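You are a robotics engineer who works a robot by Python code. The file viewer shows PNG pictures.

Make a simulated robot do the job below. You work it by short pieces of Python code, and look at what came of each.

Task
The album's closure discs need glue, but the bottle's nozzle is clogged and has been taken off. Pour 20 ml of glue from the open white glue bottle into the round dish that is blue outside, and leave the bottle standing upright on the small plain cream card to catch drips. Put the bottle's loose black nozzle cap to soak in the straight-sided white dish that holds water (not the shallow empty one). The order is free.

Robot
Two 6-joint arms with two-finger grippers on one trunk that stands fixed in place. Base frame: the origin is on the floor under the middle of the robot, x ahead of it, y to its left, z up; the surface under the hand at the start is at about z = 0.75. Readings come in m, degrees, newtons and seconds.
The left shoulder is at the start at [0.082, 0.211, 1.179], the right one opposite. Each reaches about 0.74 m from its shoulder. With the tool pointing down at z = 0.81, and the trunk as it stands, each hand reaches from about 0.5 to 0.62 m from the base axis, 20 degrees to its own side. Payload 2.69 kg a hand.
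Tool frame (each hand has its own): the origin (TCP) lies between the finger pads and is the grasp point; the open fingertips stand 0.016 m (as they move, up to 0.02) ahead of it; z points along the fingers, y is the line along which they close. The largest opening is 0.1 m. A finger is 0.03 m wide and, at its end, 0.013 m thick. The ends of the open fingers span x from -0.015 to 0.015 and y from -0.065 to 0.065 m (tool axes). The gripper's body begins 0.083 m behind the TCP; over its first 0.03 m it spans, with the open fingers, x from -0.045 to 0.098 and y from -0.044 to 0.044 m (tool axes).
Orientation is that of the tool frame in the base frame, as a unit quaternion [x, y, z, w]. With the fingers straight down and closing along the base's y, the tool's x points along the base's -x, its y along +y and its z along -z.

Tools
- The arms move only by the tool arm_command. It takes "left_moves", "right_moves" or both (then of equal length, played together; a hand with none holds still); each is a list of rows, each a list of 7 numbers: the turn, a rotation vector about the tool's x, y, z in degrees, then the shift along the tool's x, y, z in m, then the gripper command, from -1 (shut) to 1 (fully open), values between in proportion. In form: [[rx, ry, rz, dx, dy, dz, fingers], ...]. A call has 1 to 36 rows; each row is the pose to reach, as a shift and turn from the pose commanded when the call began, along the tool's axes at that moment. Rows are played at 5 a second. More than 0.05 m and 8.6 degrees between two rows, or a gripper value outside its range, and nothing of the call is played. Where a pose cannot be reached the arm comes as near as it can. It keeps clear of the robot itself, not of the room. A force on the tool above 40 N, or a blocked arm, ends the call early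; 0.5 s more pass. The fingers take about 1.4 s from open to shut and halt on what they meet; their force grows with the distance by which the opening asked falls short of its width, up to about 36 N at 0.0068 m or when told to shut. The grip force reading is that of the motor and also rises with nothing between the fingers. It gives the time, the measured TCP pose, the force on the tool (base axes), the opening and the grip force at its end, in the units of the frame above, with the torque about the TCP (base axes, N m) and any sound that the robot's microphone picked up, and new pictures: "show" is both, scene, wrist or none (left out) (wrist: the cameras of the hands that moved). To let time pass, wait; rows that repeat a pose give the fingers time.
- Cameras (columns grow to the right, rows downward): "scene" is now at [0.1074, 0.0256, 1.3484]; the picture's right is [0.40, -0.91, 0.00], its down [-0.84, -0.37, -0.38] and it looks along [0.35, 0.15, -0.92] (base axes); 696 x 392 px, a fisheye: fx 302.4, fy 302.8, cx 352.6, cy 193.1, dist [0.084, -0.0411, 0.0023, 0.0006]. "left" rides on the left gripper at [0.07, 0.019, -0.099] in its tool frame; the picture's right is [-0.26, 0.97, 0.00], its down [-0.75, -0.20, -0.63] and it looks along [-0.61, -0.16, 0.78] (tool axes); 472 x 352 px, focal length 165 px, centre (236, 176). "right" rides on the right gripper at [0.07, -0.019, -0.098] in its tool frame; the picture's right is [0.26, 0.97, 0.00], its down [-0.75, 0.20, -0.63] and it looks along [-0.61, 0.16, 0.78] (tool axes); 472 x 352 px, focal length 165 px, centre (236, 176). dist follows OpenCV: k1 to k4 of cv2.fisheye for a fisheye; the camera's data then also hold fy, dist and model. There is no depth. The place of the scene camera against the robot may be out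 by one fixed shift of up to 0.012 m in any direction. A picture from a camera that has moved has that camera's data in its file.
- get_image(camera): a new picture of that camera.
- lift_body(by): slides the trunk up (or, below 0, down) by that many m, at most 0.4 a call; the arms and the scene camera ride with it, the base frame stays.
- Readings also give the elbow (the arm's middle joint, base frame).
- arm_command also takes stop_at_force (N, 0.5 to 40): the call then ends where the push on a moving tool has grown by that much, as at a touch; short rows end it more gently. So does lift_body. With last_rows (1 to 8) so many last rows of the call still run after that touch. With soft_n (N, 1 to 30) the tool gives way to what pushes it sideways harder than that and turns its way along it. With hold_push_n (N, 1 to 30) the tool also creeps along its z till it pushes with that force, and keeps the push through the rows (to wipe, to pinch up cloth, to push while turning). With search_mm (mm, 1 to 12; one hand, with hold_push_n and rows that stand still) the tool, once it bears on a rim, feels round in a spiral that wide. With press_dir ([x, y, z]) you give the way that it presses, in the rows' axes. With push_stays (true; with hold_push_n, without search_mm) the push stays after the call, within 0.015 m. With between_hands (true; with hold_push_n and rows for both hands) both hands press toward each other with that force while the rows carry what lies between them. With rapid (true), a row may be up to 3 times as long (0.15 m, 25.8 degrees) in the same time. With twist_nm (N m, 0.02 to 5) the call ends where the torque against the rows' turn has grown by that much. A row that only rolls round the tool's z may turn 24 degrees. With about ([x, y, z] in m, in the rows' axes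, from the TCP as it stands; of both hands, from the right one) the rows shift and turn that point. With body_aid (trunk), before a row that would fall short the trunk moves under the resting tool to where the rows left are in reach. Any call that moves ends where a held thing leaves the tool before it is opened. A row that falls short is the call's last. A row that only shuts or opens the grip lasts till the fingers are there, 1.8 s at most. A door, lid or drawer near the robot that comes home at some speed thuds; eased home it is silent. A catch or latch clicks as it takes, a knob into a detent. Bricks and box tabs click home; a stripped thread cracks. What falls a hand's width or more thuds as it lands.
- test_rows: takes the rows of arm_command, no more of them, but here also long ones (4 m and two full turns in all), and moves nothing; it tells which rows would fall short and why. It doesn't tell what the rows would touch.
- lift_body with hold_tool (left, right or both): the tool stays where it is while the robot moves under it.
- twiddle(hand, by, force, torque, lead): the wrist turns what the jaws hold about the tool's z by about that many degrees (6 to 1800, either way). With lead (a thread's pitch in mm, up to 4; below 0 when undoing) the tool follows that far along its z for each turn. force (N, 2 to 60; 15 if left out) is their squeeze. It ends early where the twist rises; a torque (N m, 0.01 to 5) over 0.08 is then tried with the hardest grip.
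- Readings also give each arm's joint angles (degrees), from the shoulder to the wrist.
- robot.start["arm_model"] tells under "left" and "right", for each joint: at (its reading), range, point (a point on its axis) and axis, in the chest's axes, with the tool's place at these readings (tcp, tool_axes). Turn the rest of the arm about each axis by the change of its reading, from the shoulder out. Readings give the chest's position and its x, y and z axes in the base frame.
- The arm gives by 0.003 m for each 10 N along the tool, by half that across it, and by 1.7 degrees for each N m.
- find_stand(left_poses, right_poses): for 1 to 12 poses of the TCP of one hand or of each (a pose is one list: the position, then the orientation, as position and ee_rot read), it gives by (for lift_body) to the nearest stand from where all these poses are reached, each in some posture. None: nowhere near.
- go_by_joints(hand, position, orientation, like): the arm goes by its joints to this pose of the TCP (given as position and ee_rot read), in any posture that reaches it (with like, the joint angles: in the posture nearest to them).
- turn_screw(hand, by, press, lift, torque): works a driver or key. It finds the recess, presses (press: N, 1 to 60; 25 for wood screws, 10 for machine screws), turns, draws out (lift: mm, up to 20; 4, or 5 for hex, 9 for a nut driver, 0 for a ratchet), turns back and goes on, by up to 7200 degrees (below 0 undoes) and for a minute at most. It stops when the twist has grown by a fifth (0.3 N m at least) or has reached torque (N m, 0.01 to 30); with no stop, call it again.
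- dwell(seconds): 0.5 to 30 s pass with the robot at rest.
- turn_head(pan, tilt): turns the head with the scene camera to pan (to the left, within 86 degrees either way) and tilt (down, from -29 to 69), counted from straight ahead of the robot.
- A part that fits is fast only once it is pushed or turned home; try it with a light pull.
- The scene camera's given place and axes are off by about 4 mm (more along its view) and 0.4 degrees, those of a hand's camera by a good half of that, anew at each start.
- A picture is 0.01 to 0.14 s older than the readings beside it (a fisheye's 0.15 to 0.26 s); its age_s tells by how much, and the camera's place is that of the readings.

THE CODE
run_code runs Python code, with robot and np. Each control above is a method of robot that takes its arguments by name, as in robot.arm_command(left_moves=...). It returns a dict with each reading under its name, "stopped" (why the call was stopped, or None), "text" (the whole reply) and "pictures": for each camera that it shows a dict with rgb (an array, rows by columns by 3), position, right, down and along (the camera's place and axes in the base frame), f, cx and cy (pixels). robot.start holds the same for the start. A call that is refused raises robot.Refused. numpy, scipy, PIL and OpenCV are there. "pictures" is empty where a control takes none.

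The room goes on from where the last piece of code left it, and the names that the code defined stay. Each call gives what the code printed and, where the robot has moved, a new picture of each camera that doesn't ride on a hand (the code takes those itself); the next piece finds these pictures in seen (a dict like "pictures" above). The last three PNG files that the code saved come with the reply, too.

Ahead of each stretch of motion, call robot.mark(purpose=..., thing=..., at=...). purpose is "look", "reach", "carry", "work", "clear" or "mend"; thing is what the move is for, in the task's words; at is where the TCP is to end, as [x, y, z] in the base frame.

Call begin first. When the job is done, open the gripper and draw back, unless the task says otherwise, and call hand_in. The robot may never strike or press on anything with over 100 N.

Request:
begin()

```text
The code runs in /workdir/runs/start0.
time_s: 0.0
left_position: [0.1838, 0.2641, 1.2198]
left_ee_rot: [0.0, 1.0, 0.0, 0.0]
left_contact_force: [-0.4, 0.0, -0.7]
left_torque: [-0.02, -0.02, 0.0]
left_grip_width: 0.1
left_finger_force: 0.1
left_joint angles: [40.9, 129.0, 0.0, 123.8, -35.1, 102.5, -141.4]
left_elbow: [0.0337, 0.4382, 1.3524]
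right_position: [0.5098, 0.0873, 1.0394]
right_ee_rot: [0.0, 1.0, 0.0, 0.0]
right_contact_force: [0.3, -0.3, -0.2]
right_torque: [-0.05, 0.0, 0.01]
right_grip_width: 0.1001
right_finger_force: 0.0
right_joint angles: [88.5, -8.8, 0.0, 33.7, -163.9, 113.8, -146.4]
right_elbow: [0.3471, -0.0804, 1.1729]
trunk travel left (down, up): [-0.732, 0.208]
chest position: [-0.0009, 0.0005, 1.1733]
chest axes: [[1.0, 0.0, -0.0001], [0.0, 1.0, -0.0002], [0.0001, 0.0002, 1.0]]
head pan, tilt: [23.9, 67.5]
at 0 s; pictures: scene
```

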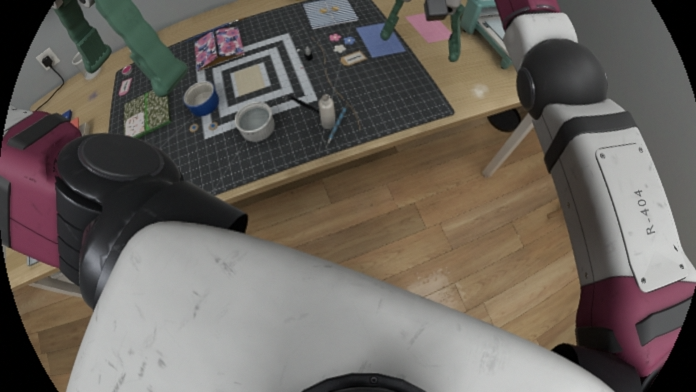

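```python
from PIL import Image
import cv2, json
print(robot.start.keys())
print(robot.start['text'])
print(robot.start['arm_model'])
pics={}
for c in ['scene','left','right']:
    r=robot.get_image(camera=c)
    p=r['pictures'][c]; pics[c]=p
    print(c,{k:v for k,v in p.items() if k!='rgb'})
    im=Image.fromarray(p['rgb'])
    if c=='scene':
        im=im.crop((90,0,520,200)).resize((1720,800),Image.LANCZOS)
    else: im=im.resize((1416,1056),Image.LANCZOS)
    im.save(c+'.png')
```

```text
dict_keys(['stopped', 'text', 'time_s', 'left_position', 'left_ee_rot', 'left_contact_force', 'left_torque', 'left_grip_width', 'left_finger_force', 'left_joint angles', 'left_elbow', 'right_position', 'right_ee_rot', 'right_contact_force', 'right_torque', 'right_grip_width', 'right_finger_force', 'right_joint angles', 'right_elbow', 'trunk travel left (down, up)', 'chest position', 'chest axes', 'head pan, tilt', 'pictures', 'arm_model'])
time_s: 0.0
left_position: [0.1838, 0.2641, 1.2198]
left_ee_rot: [0.0, 1.0, 0.0, 0.0]
left_contact_force: [-0.4, 0.0, -0.7]
left_torque: [-0.02, -0.02, 0.0]
left_grip_width: 0.1
left_finger_force: 0.1
left_joint angles: [40.9, 129.0, 0.0, 123.8, -35.1, 102.5, -141.4]
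left_elbow: [0.0337, 0.4382, 1.3524]
right_position: [0.5098, 0.0873, 1.0394]
right_ee_rot: [0.0, 1.0, 0.0, 0.0]
right_contact_force: [0.3, -0.3, -0.2]
right_torque: [-0.05, 0.0, 0.01]
right_grip_width: 0.1001
right_finger_force: 0.0
right_joint angles: [88.5, -8.8, 0.0, 33.7, -163.9, 113.8, -146.4]
right_elbow: [0.3471, -0.0804, 1.1729]
trunk travel left (down, up): [-0.732, 0.208]
chest position: [-0.0009, 0.0005, 1.1733]
chest axes: [[1.0, 0.0, -0.0001], [0.0, 1.0, -0.0002], [0.0001, 0.0002, 1.0]]
head pan, tilt: [23.9, 67.5]
{'left': {'at': [40.87, 128.96, 0.0, 123.85, -35.1, 102.53, -141.43], 'range': [[-66.0, 170.0], [-23.0, 147.0], [0.0, 0.0], [2.0, 144.0], [-164.0, 164.0], [-115.0, 115.0], [-172.0, 172.0]], 'point': [[0.0699, 0.1478, 0.0001], [0.0823, 0.2107, 0.0045], [0.0613, 0.2801, 0.0513], [0.0333, 0.4367, 0.1778], [0.0968, 0.4063, 0.2161], [0.1835, 0.2644, 0.2509], [0.1835, 0.2644, 0.1959]], 'axis': [[0.0, -0.9553, -0.2957], [0.7561, -0.1935, 0.6251], [0.0, 0.0, 0.0], [0.6077, 0.562, -0.5611], [-0.7632, 0.6086, -0.217], [0.6235, 0.7819, 0.0001], [-0.0001, -0.0001, 1.0]], 'slides': [False, False, False, False, False, False, False], 'tcp': [0.1835, 0.2644, 0.0459], 'tool_axes': [[-1.0, 0.0, -0.0001], [0.0, 1.0, 0.0001], [0.0001, 0.0001, -1.0]]}, 'right': {'at': [88.45, -8.78, 0.0, 33.71, -163.87, 113.76, -146.44], 'range': [[-66.0, 170.0], [-23.0, 147.0], [0.0, 0.0], [2.0, 144.0], [-164.0, 164.0], [-115.0, 115.0], [-172.0, 172.0]], 'point': [[0.0699, -0.1482, 0.0], [0.0888, -0.207, 0.0177], [0.1664, -0.1715, 0.0045], [0.3481, -0.0806, 0.0001], [0.4186, -0.043, 0.0063], [0.5092, 0.0854, 0.0708], [0.5092, 0.0854, 0.0158]], 'axis': [[0.0, -0.9554, 0.2953], [-0.0269, -0.2952, -0.955], [0.0, 0.0, 0.0], [0.4377, -0.8624, 0.2543], [0.7626, 0.5059, 0.4032], [-0.5528,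 0.8333, -0.0001], [0.0003, 0.0001, -1.0]], 'slides': [False, False, False, False, False, False, False], 'tcp': [0.5093, 0.0854, -0.1342], 'tool_axes': [[-1.0, 0.0001, -0.0003], [0.0001, 1.0, 0.0001], [0.0003, 0.0001, -1.0]]}}
scene {'position': array([0.1074, 0.0256, 1.3484]), 'right': array([ 4.049e-01, -9.143e-01,  1.000e-04]), 'down': array([-0.8448, -0.3742, -0.3825]), 'along': array([ 0.3498,  0.1548, -0.924 ]), 'f': 302.4, 'cx': 352.6, 'cy': 193.1, 'fy': 302.8, 'dist': array([ 0.084 , -0.0411,  0.0023,  0.0006]), 'model': 'fisheye', 'age_s': 0.231}
left {'position': array([0.1139, 0.2838, 1.3184]), 'right': array([ 0.2583,  0.9661, -0.0012]), 'down': array([ 0.752 , -0.2002,  0.628 ]), 'along': array([ 0.6065, -0.1631, -0.7782]), 'f': 164.7, 'cx': 236.0, 'cy': 176.0, 'age_s': 0.047}
right {'position': array([0.4388, 0.0669, 1.137 ]), 'right': array([-2.588e-01,  9.659e-01, -5.000e-04]), 'down': array([0.7502, 0.2013, 0.6299]), 'along': array([ 0.6085,  0.1626, -0.7768]), 'f': 164.7, 'cx': 236.0, 'cy': 176.0, 'age_s': 0.035}
at 0 s; pictures: scene.png, left.png, right.png
```

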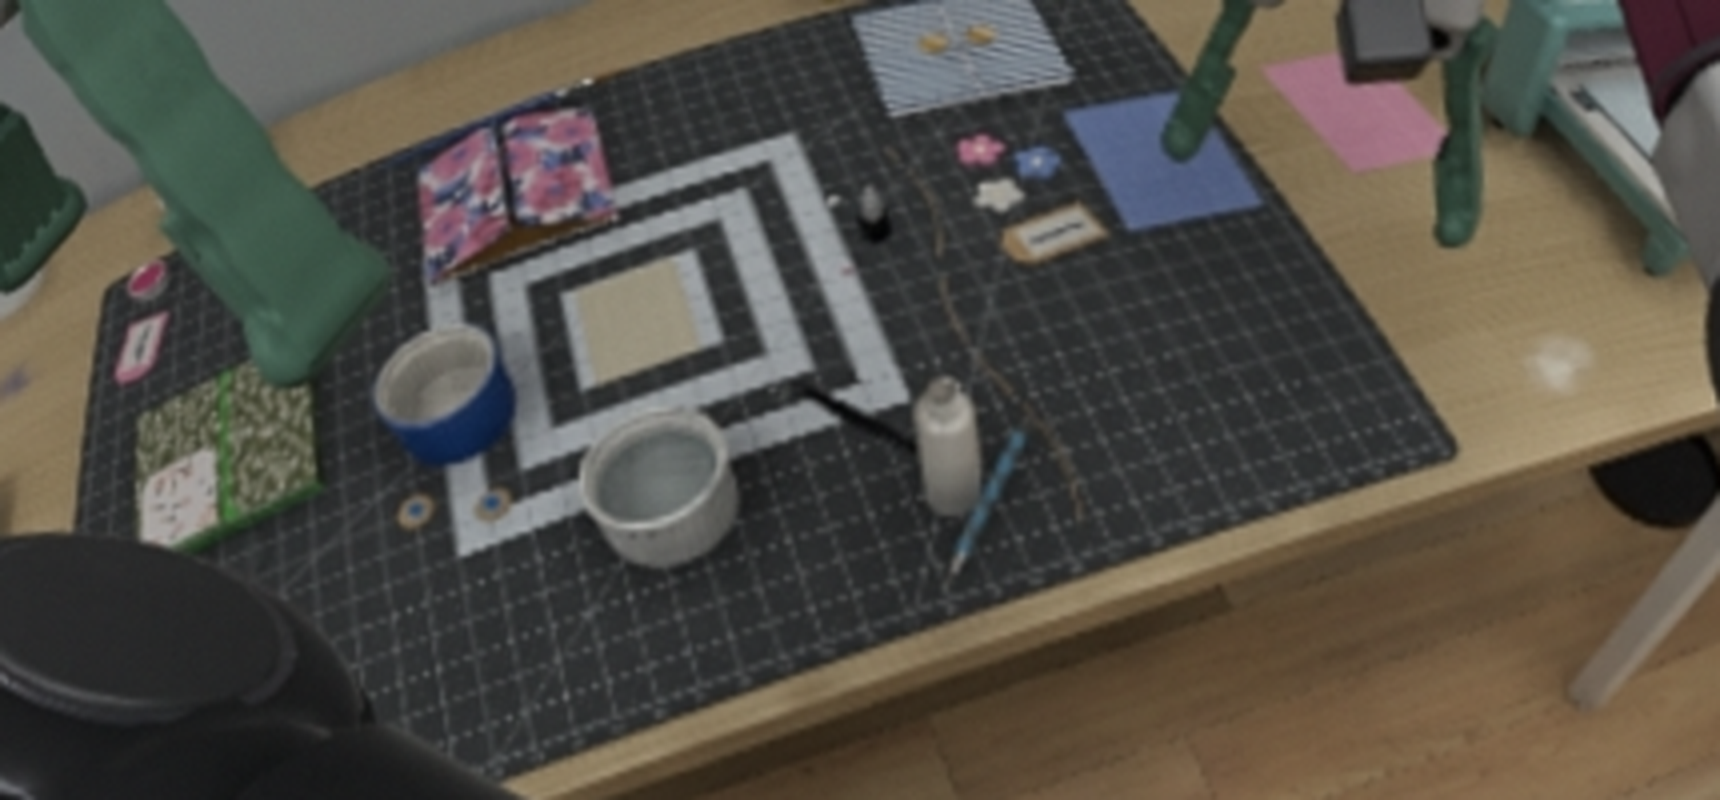

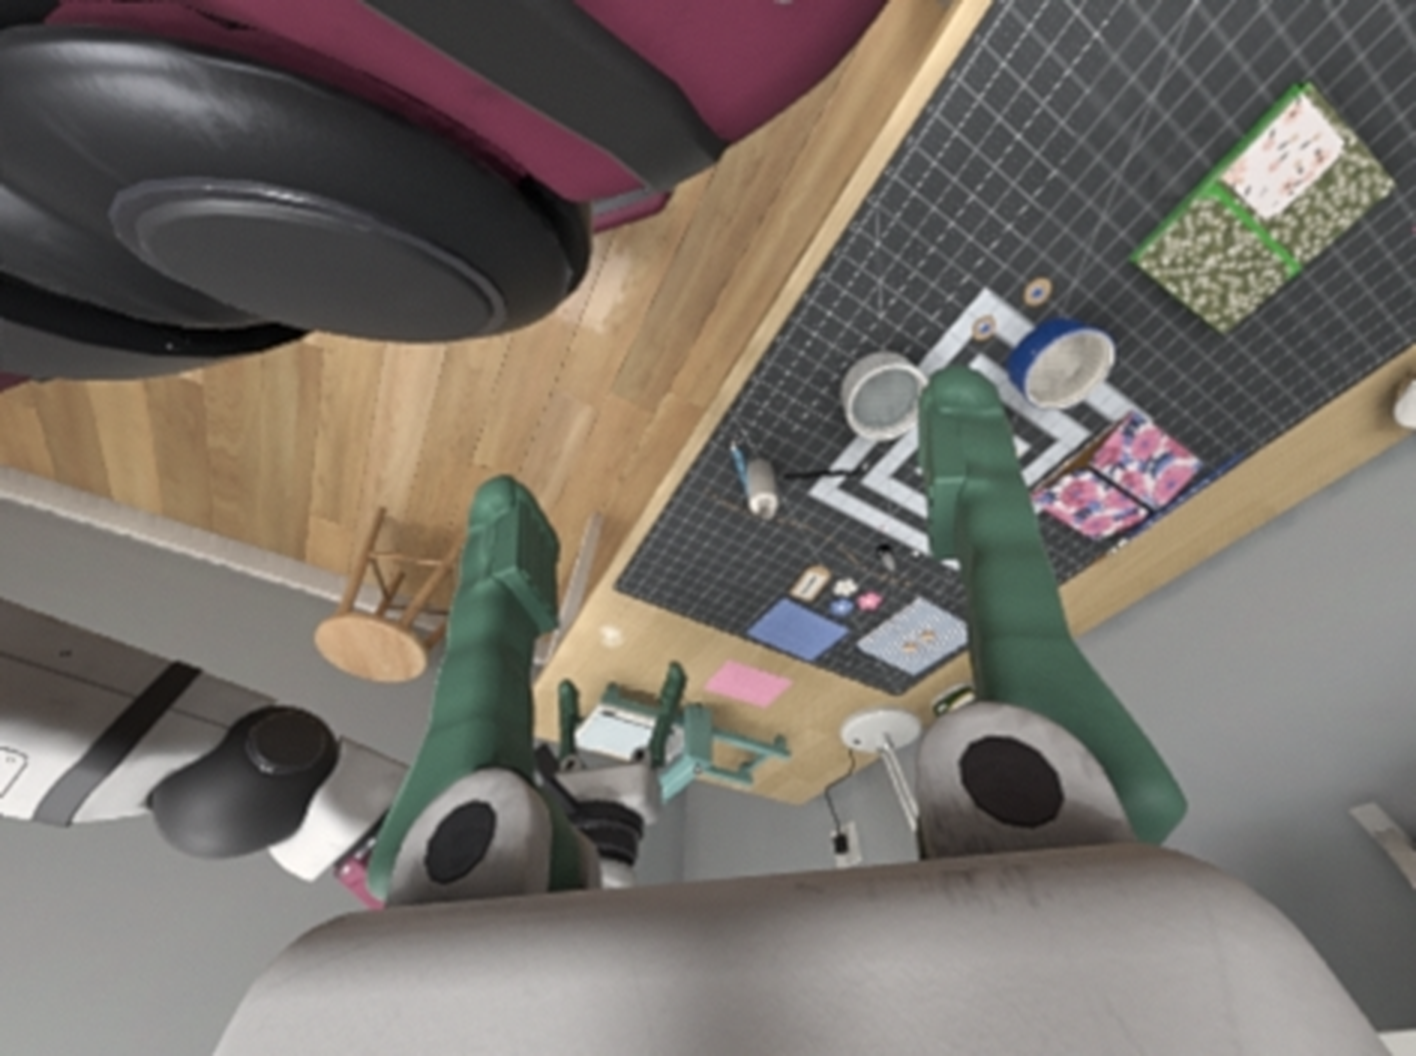

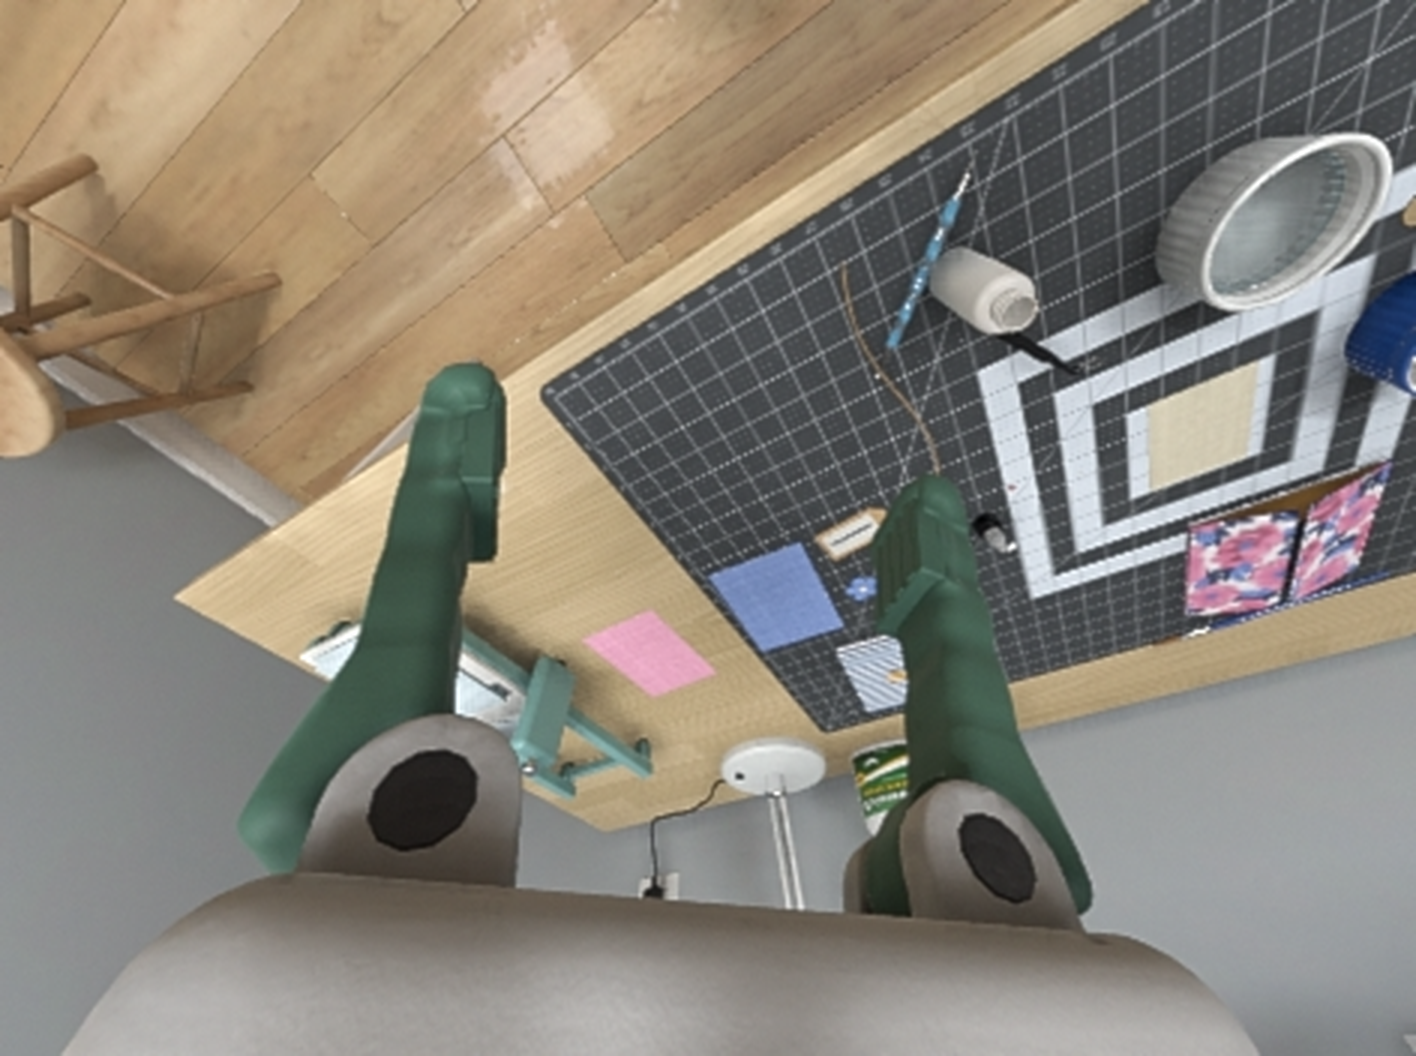

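```python
from scipy.spatial.transform import Rotation as R
from scipy.optimize import least_squares
def grab(c,n=8):
    acc=[]
    for i in range(n):
        p=robot.get_image(camera=c)['pictures'][c]; acc.append(p['rgb'].astype(float))
    p=dict(p); p['rgb']=np.mean(acc,0).clip(0,255).astype(np.uint8); p['rgbf']=np.mean(acc,0)
    return p
def ray(p,u,v):
    if p.get('model')=='fisheye':
        K=np.array([[p['f'],0,p['cx']],[0,p['fy'],p['cy']],[0,0,1.]])
        x,y=cv2.fisheye.undistortPoints(np.array([[[u,v]]],float),K,np.array(p['dist'],float))[0,0]
    else:
        x,y=(u-p['cx'])/p['f'],(v-p['cy'])/p['f']
    d=x*np.array(p['right'])+y*np.array(p['down'])+np.array(p['along'])
    return np.array(p['position'],float),d/np.linalg.norm(d)
def proj(p,P):
    P=np.atleast_2d(np.array(P,float))-p['position']
    c=np.stack([P@p['right'],P@p['down'],P@p['along']],1)
    if p.get('model')=='fisheye':
        r=np.hypot(c[:,0],c[:,1]); th=np.arctan2(r,c[:,2]); k=p['dist']
        td=th*(1+k[0]*th**2+k[1]*th**4+k[2]*th**6+k[3]*th**8)
        return np.stack([p['cx']+p['f']*td*c[:,0]/r,p['cy']+p['fy']*td*c[:,1]/r],1)
    return np.stack([p['cx']+p['f']*c[:,0]/c[:,2],p['cy']+p['f']*c[:,1]/c[:,2]],1)
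def onz(p,u,v,z):
    o,d=ray(p,u,v); return o+d*(z-o[2])/d[2]
def tri(obs):
    A=np.zeros((3,3));b=np.zeros(3);rs=[]
    for p,u,v in obs:
        o,d=ray(p,u,v);M=np.eye(3)-np.outer(d,d);A+=M;b+=M@o;rs.append((o,M))
    X=np.linalg.solve(A,b)
    return X,[float(np.linalg.norm(M@(X-o))) for o,M in rs]
from PIL import ImageDraw
def crop(p,box,s,name=None,pts=None,grid=10,gain=1.0):
    x0,y0,x1,y1=box
    im=Image.fromarray((p['rgb']*gain).clip(0,255).astype(np.uint8)).crop(box).resize(((x1-x0)*s,(y1-y0)*s),Image.BICUBIC)
    d=ImageDraw.Draw(im)
    if grid:
        for x in range((x0//grid+1)*grid,x1,grid):
            X=(x-x0+.5)*s; d.line([(X,0),(X,8)],fill=(255,255,0)); d.text((X+2,8),str(x),fill=(255,255,0))
        for y in range((y0//grid+1)*grid,y1,grid):
            Y=(y-y0+.5)*s; d.line([(0,Y),(8,Y)],fill=(255,255,0)); d.text((10,Y-4),str(y),fill=(255,255,0))
    if pts is not None:
        for u,v in pts:
            X=(u-x0+.5)*s;Y=(v-y0+.5)*s; d.ellipse([X-1,Y-1,X+1,Y+1],fill=(255,0,0))
    if name: im.save(name)
    return im
P0={c:grab(c,10) for c in ['scene','left','right']}
crop(P0['scene'],(170,30,360,160),8,'a.png')
crop(P0['right'],(290,30,472,200),7,'b.png')
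crop(P0['left'],(230,80,400,210),8,'c.png')
```

```text
at 0 s; pictures: a.png, b.png, c.png
```

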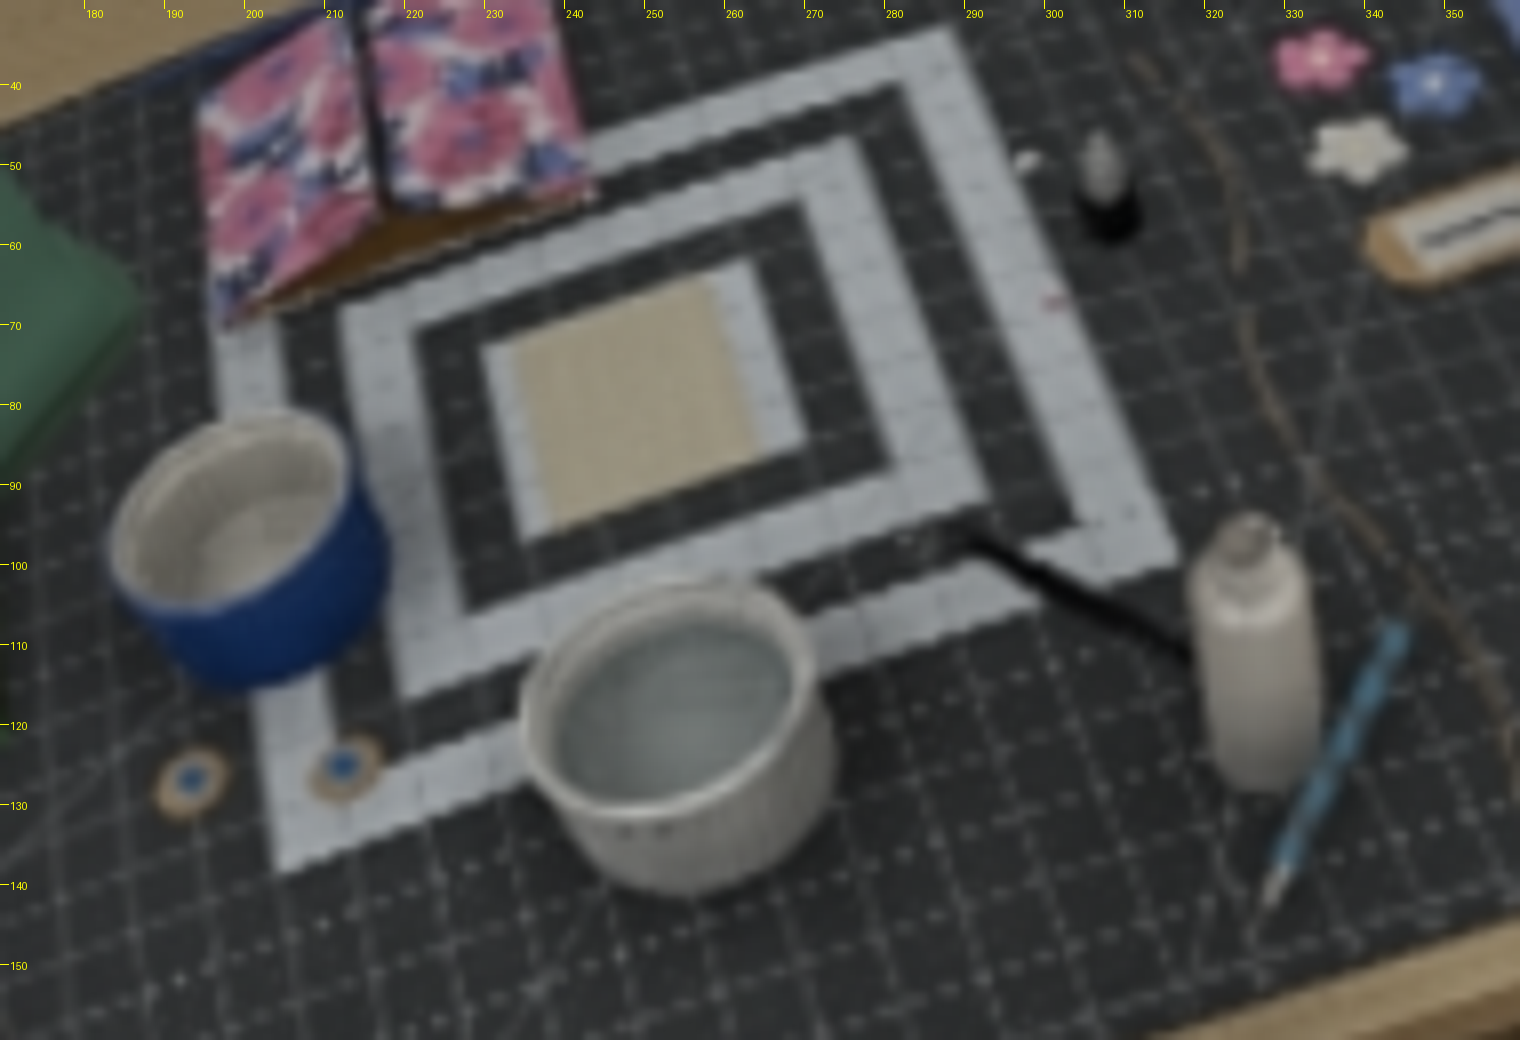

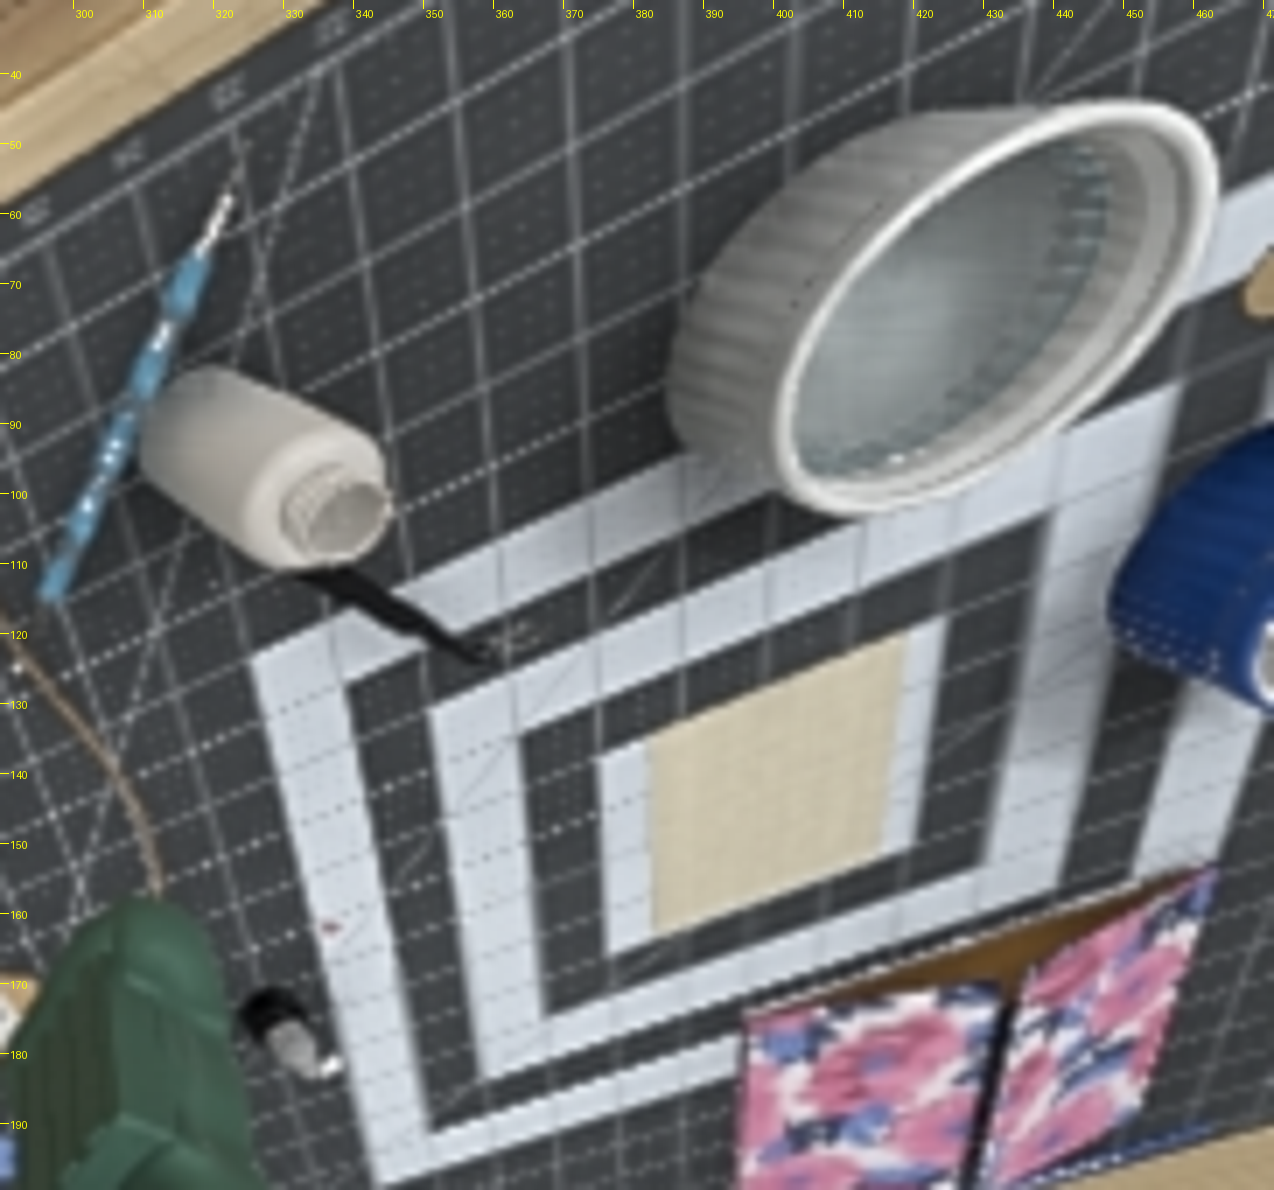

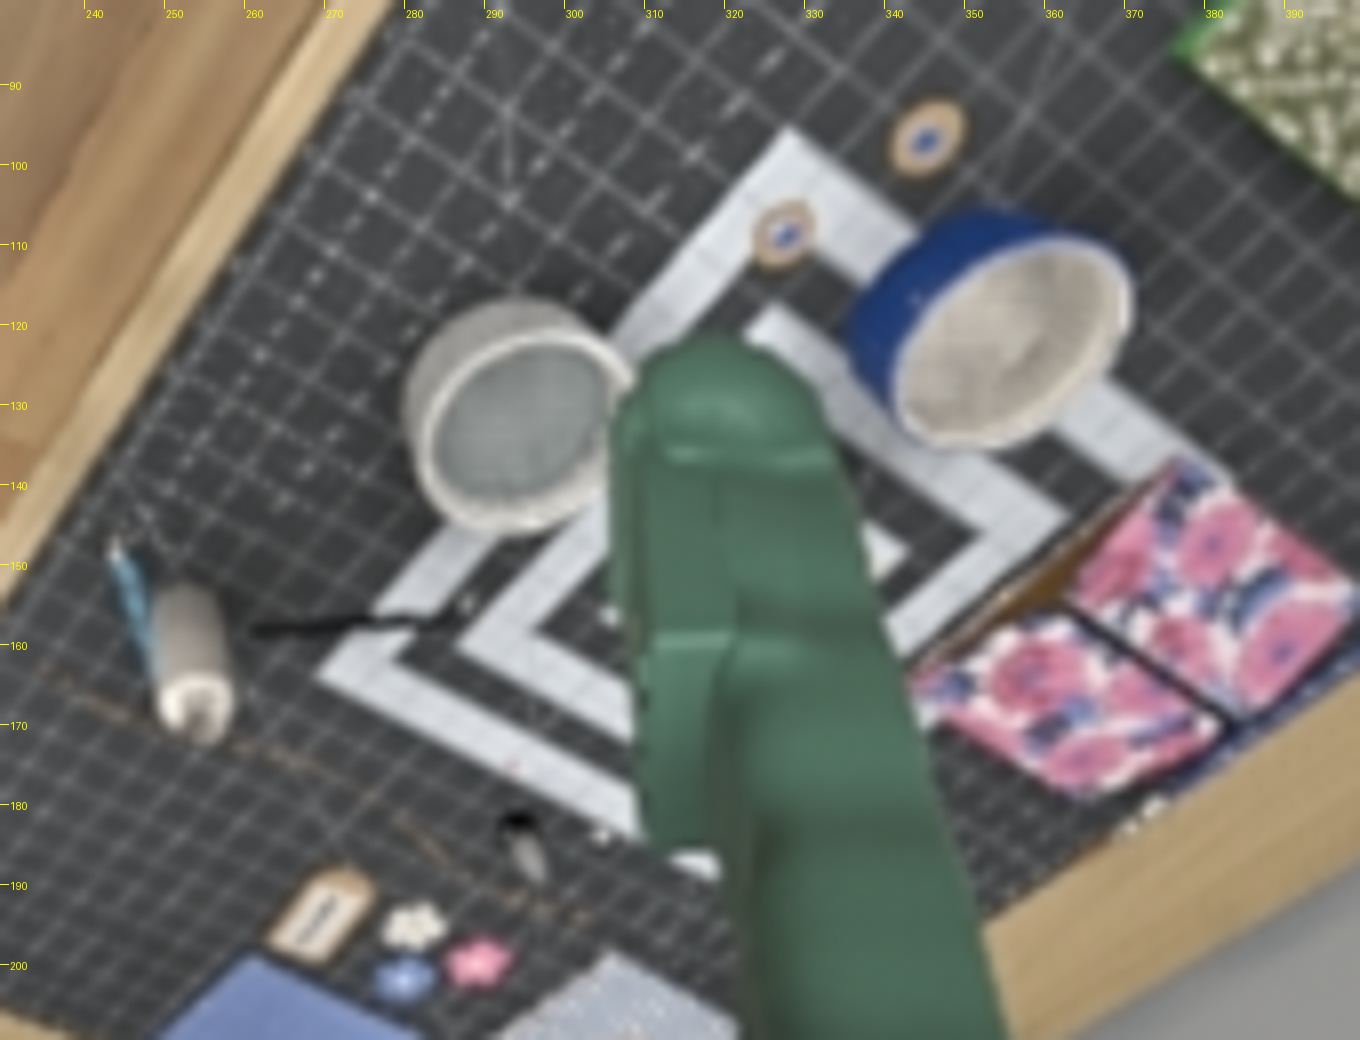

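```python
S,Rr,L=P0['scene'],P0['right'],P0['left']
for p in (Rr,L): p['cx']=235.5;p['cy']=175.5
fs=lambda X,Y:(S,170+X/8-.5,30+Y/8-.5)
fr=lambda X,Y:(Rr,290+X/7-.5,30+Y/7-.5)
fl=lambda X,Y:(L,230+X/8-.5,80+Y/8-.5)
O={'A':[fs(1180,563),fr(250,658),fl(316,675)],'B':[fs(279,873),fl(788,126)],'C':[fs(948,25),fr(378,1186)],
'2nr':[fs(990,499),fr(431,711),fl(457,647)],'2nl':[fs(404,701),fr(1183,380),fl(772,305)],'2fl':[fs(339,311),fr(1057,886),fl(1068,517)],'2fr':[fs(853,135),fr(485,1081)],
'cnr':[fs(762,459),fr(648,738)],'cnl':[fs(553,531),fr(908,630)],'cfl':[fs(510,343),fr(882,852)],'cfr':[fs(708,273),fr(655,936)],
'd1':[fs(343,766),fl(785,235)],'d2':[fs(191,780),fl(926,140)],'pink':[fs(1054,303),fr(331,927),fl(514,768)],
'mouth':[fs(1250,540),fr(348,517),fl(201,725)],'captip':[fs(1099,130),fr(322,1073),fl(540,880)],
'white':[fs(668,697),fr(996,307),fl(525,432)],'blue':[fs(232,512),fl(1012,343)]}
for k,o in O.items():
    X,e=tri(o);print(k,X.round(4),np.round(e,4))
```

```text
A [0.5318 0.3149 0.749 ] [0.0024 0.0014 0.0021]
B [0.325  0.5438 0.7277] [0.0013 0.0013]
C [0.7397 0.5225 0.755 ] [0.0019 0.0019]
2nr [0.532  0.3866 0.7501] [0.0038 0.0019 0.0028]
2nl [0.3866 0.5273 0.7536] [0.0047 0.0021 0.0037]
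2fl [0.5298 0.672  0.7515] [0.0051 0.0019 0.004 ]
2fr [0.6673 0.5196 0.7583] [0.002 0.002]
cnr [0.517  0.4626 0.7556] [0.0016 0.0016]
cnl [0.4629 0.5115 0.759 ] [0.0014 0.0014]
cfl [0.5312 0.5805 0.7591] [0.0016 0.0016]
cfr [0.5847 0.5293 0.7589] [0.0016 0.0016]
d1 [0.367  0.5433 0.7335] [0.0001 0.0001]
d2 [0.3437 0.5985 0.7294] [0.0003 0.0003]
pink [0.6214 0.4119 0.7492] [0.0035 0.0017 0.0029]
mouth [0.4736 0.2544 0.8481] [0.0039 0.0027 0.0033]
captip [0.6612 0.4104 0.7968] [0.0043 0.0024 0.004 ]
white [0.3942 0.4103 0.7995] [0.0055 0.0031 0.0047]
blue [0.4271 0.628  0.7632] [0.0004 0.0004]
at 0 s; pictures: none, as the robot has not moved
```

```python
def adj(p,x):
    q=dict(p); Rm=R.from_rotvec(x[3:6]).as_matrix()
    q['position']=p['position']+x[:3]
    for k in ('right','down','along'): q[k]=Rm@p[k]
    return q
keys=list(O); flat=[k for k in keys if k not in('mouth','captip','white','blue')]
cams=[S,Rr,L]; idx={id(c):i for i,c in enumerate(cams)}
def res(x):
    cs=[adj(c,x[6*i:6*i+6]) for i,c in enumerate(cams)]
    z=x[18]; Pn=x[19:].reshape(-1,3); r=[]
    for k,X in zip(keys,Pn):
        for p,u,v in O[k]:
            r+=list((proj(cs[idx[id(p)]],X)[0]-[u,v])/(0.35 if k in flat else 0.8))
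        if k in flat: r.append((X[2]-z)/0.0007)
    r+=list(x[0:3]/0.008)+list(x[3:6]/np.radians(.4))
    for i in (1,2): r+=list(x[6*i:6*i+3]/0.002)+list(x[6*i+3:6*i+6]/np.radians(.25))
    r.append((z-0.753)/0.005)
    return np.array(r)
x0=np.r_[np.zeros(18),.753,np.ravel([tri(O[k])[0] for k in keys])]
sol=least_squares(res,x0,x_scale=0.01); x=sol.x
print(sol.cost,x[18]);print(x[:18].reshape(3,6).round(4))
for k,X in zip(keys,x[19:].reshape(-1,3)):print(k,X.round(4))
Sa,Ra,La=[adj(c,x[6*i:6*i+6]) for i,c in enumerate(cams)]
camx=x[:18].reshape(3,6).copy()
crop(S,(0,0,200,150),7,'a.png')
crop(L,(340,0,472,200),6,'b.png')
```

```text
7.714390430819535 0.7536159598203662
[[-0.0078  0.0004  0.006  -0.0002 -0.0048 -0.0013]
 [ 0.0005  0.0011 -0.0007 -0.0002 -0.0019 -0.0003]
 [ 0.     -0.0012  0.0002 -0.003   0.0006 -0.0009]]
A [0.5302 0.3134 0.7534]
B [0.3148 0.5287 0.7535]
C [0.7442 0.5283 0.7535]
2nr [0.5306 0.3852 0.7536]
2nl [0.3862 0.5278 0.754 ]
2fl [0.5291 0.6709 0.7535]
2fr [0.6732 0.5283 0.7537]
cnr [0.5192 0.4678 0.7534]
cnl [0.4652 0.5202 0.7536]
cfl [0.5348 0.5909 0.7536]
cfr [0.5893 0.5385 0.7537]
d1 [0.3575 0.5316 0.7537]
d2 [0.3333 0.5823 0.7537]
pink [0.6192 0.4099 0.7536]
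mouth [0.4719 0.2527 0.8522]
captip [0.6579 0.4076 0.8017]
white [0.3931 0.4091 0.8018]
blue [0.4122 0.6084 0.7894]
at 0 s; pictures: a.png, b.png
```

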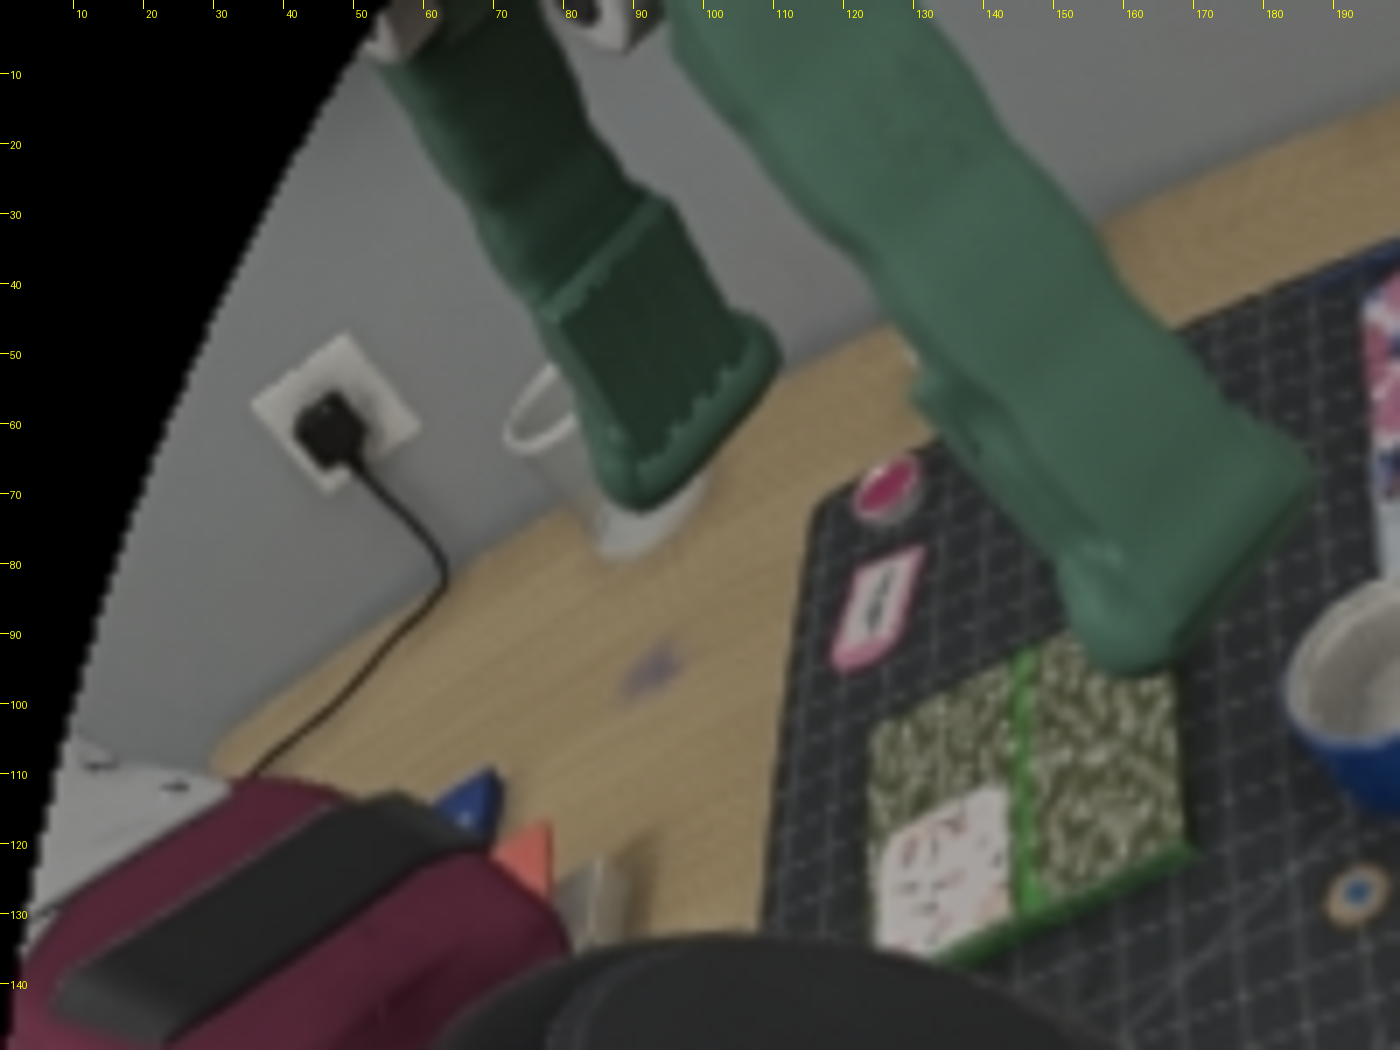

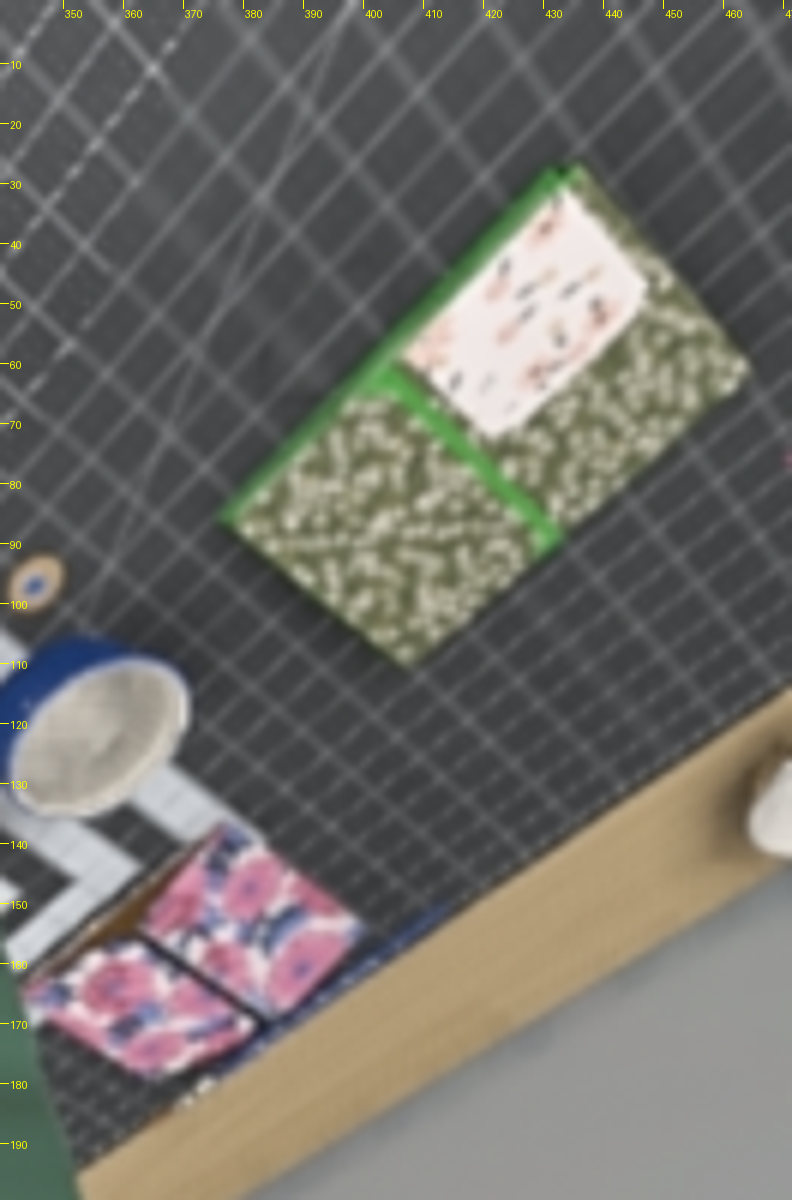

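```python
ZT=0.7536
def circ(c,r,n=60,ax=(0,0,1)):
    ax=np.array(ax,float);ax/=np.linalg.norm(ax)
    e1=np.cross(ax,[1,0,0.1]);e1/=np.linalg.norm(e1);e2=np.cross(ax,e1)
    t=np.linspace(0,2*np.pi,n,endpoint=False)
    return np.array(c)+r*(np.outer(np.cos(t),e1)+np.outer(np.sin(t),e2))
A_={id(S):Sa,id(Rr):Ra,id(L):La}
def fitcirc(obs,x0):
    def f(x):
        return [np.linalg.norm(onz(A_.get(id(p),p),u,v,x[2])[:2]-x[:2])-x[3] for p,u,v in obs]
    s=least_squares(f,x0,x_scale=.01);return s.x.round(4),np.abs(s.fun).max().round(4)
print('white',fitcirc([fs(521,715),fs(560,640),fs(620,596),fs(700,576),fs(775,596),fs(815,665),fs(780,750),fs(700,803),fs(620,817),fs(550,790),
 fr(773,420),fr(810,295),fr(900,195),fr(1010,125),fr(1130,99),fr(1200,128),fr(1219,195),fr(1180,305),fr(1080,420),fr(960,495),fr(860,515),fr(795,490),
 fl(420,460),fl(450,380),fl(550,328),fl(520,536),fl(440,510)],[.393,.409,.8,.045]))
print('blue',fitcirc([fs(110,550),fs(150,470),fs(210,425),fs(280,408),fs(335,428),fs(353,475),fs(320,545),fs(250,598),fs(180,613),fs(128,595),
 fl(892,390),fl(925,310),fl(990,258),fl(1065,237),fl(1120,262),fl(1133,305),fl(1100,378),fl(1030,435),fl(965,451),fl(910,432)],[.41,.6,.8,.045]))
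print('mouth',fitcirc([fr(307,525),fr(320,494),fr(355,478),fr(385,490),fr(388,520),fr(365,550),fr(335,558),fs(1222,542),fs(1255,512),fs(1280,535),fs(1250,566),fl(203,747),fl(180,727),fl(224,725)],[.472,.253,.852,.01]))
bx,by=.4719,.2527
pts=np.vstack([circ([bx,by,ZT],.017),circ([bx,by,ZT+.078],.017),circ([bx,by,.852],.01),circ([.658,.4076,ZT],.011,30),circ([.658,.4076,ZT+.018],.011,30)])
crop(Sa,(295,35,350,140),10,'a.png',proj(Sa,pts),gain=1.5)
crop(Ra,(300,70,360,190),10,'b.png',proj(Ra,pts),gain=1.2)
crop(La,(240,140,310,200),14,'c.png',proj(La,pts),gain=1.2)
```

```text
white (array([0.3969, 0.4116, 0.7992, 0.0452]), np.float64(0.003))
blue (array([0.4105, 0.6037, 0.796 , 0.044 ]), np.float64(0.0009))
mouth (array([0.473 , 0.253 , 0.852 , 0.0094]), np.float64(0.0025))
at 0 s; pictures: a.png, b.png, c.png
```

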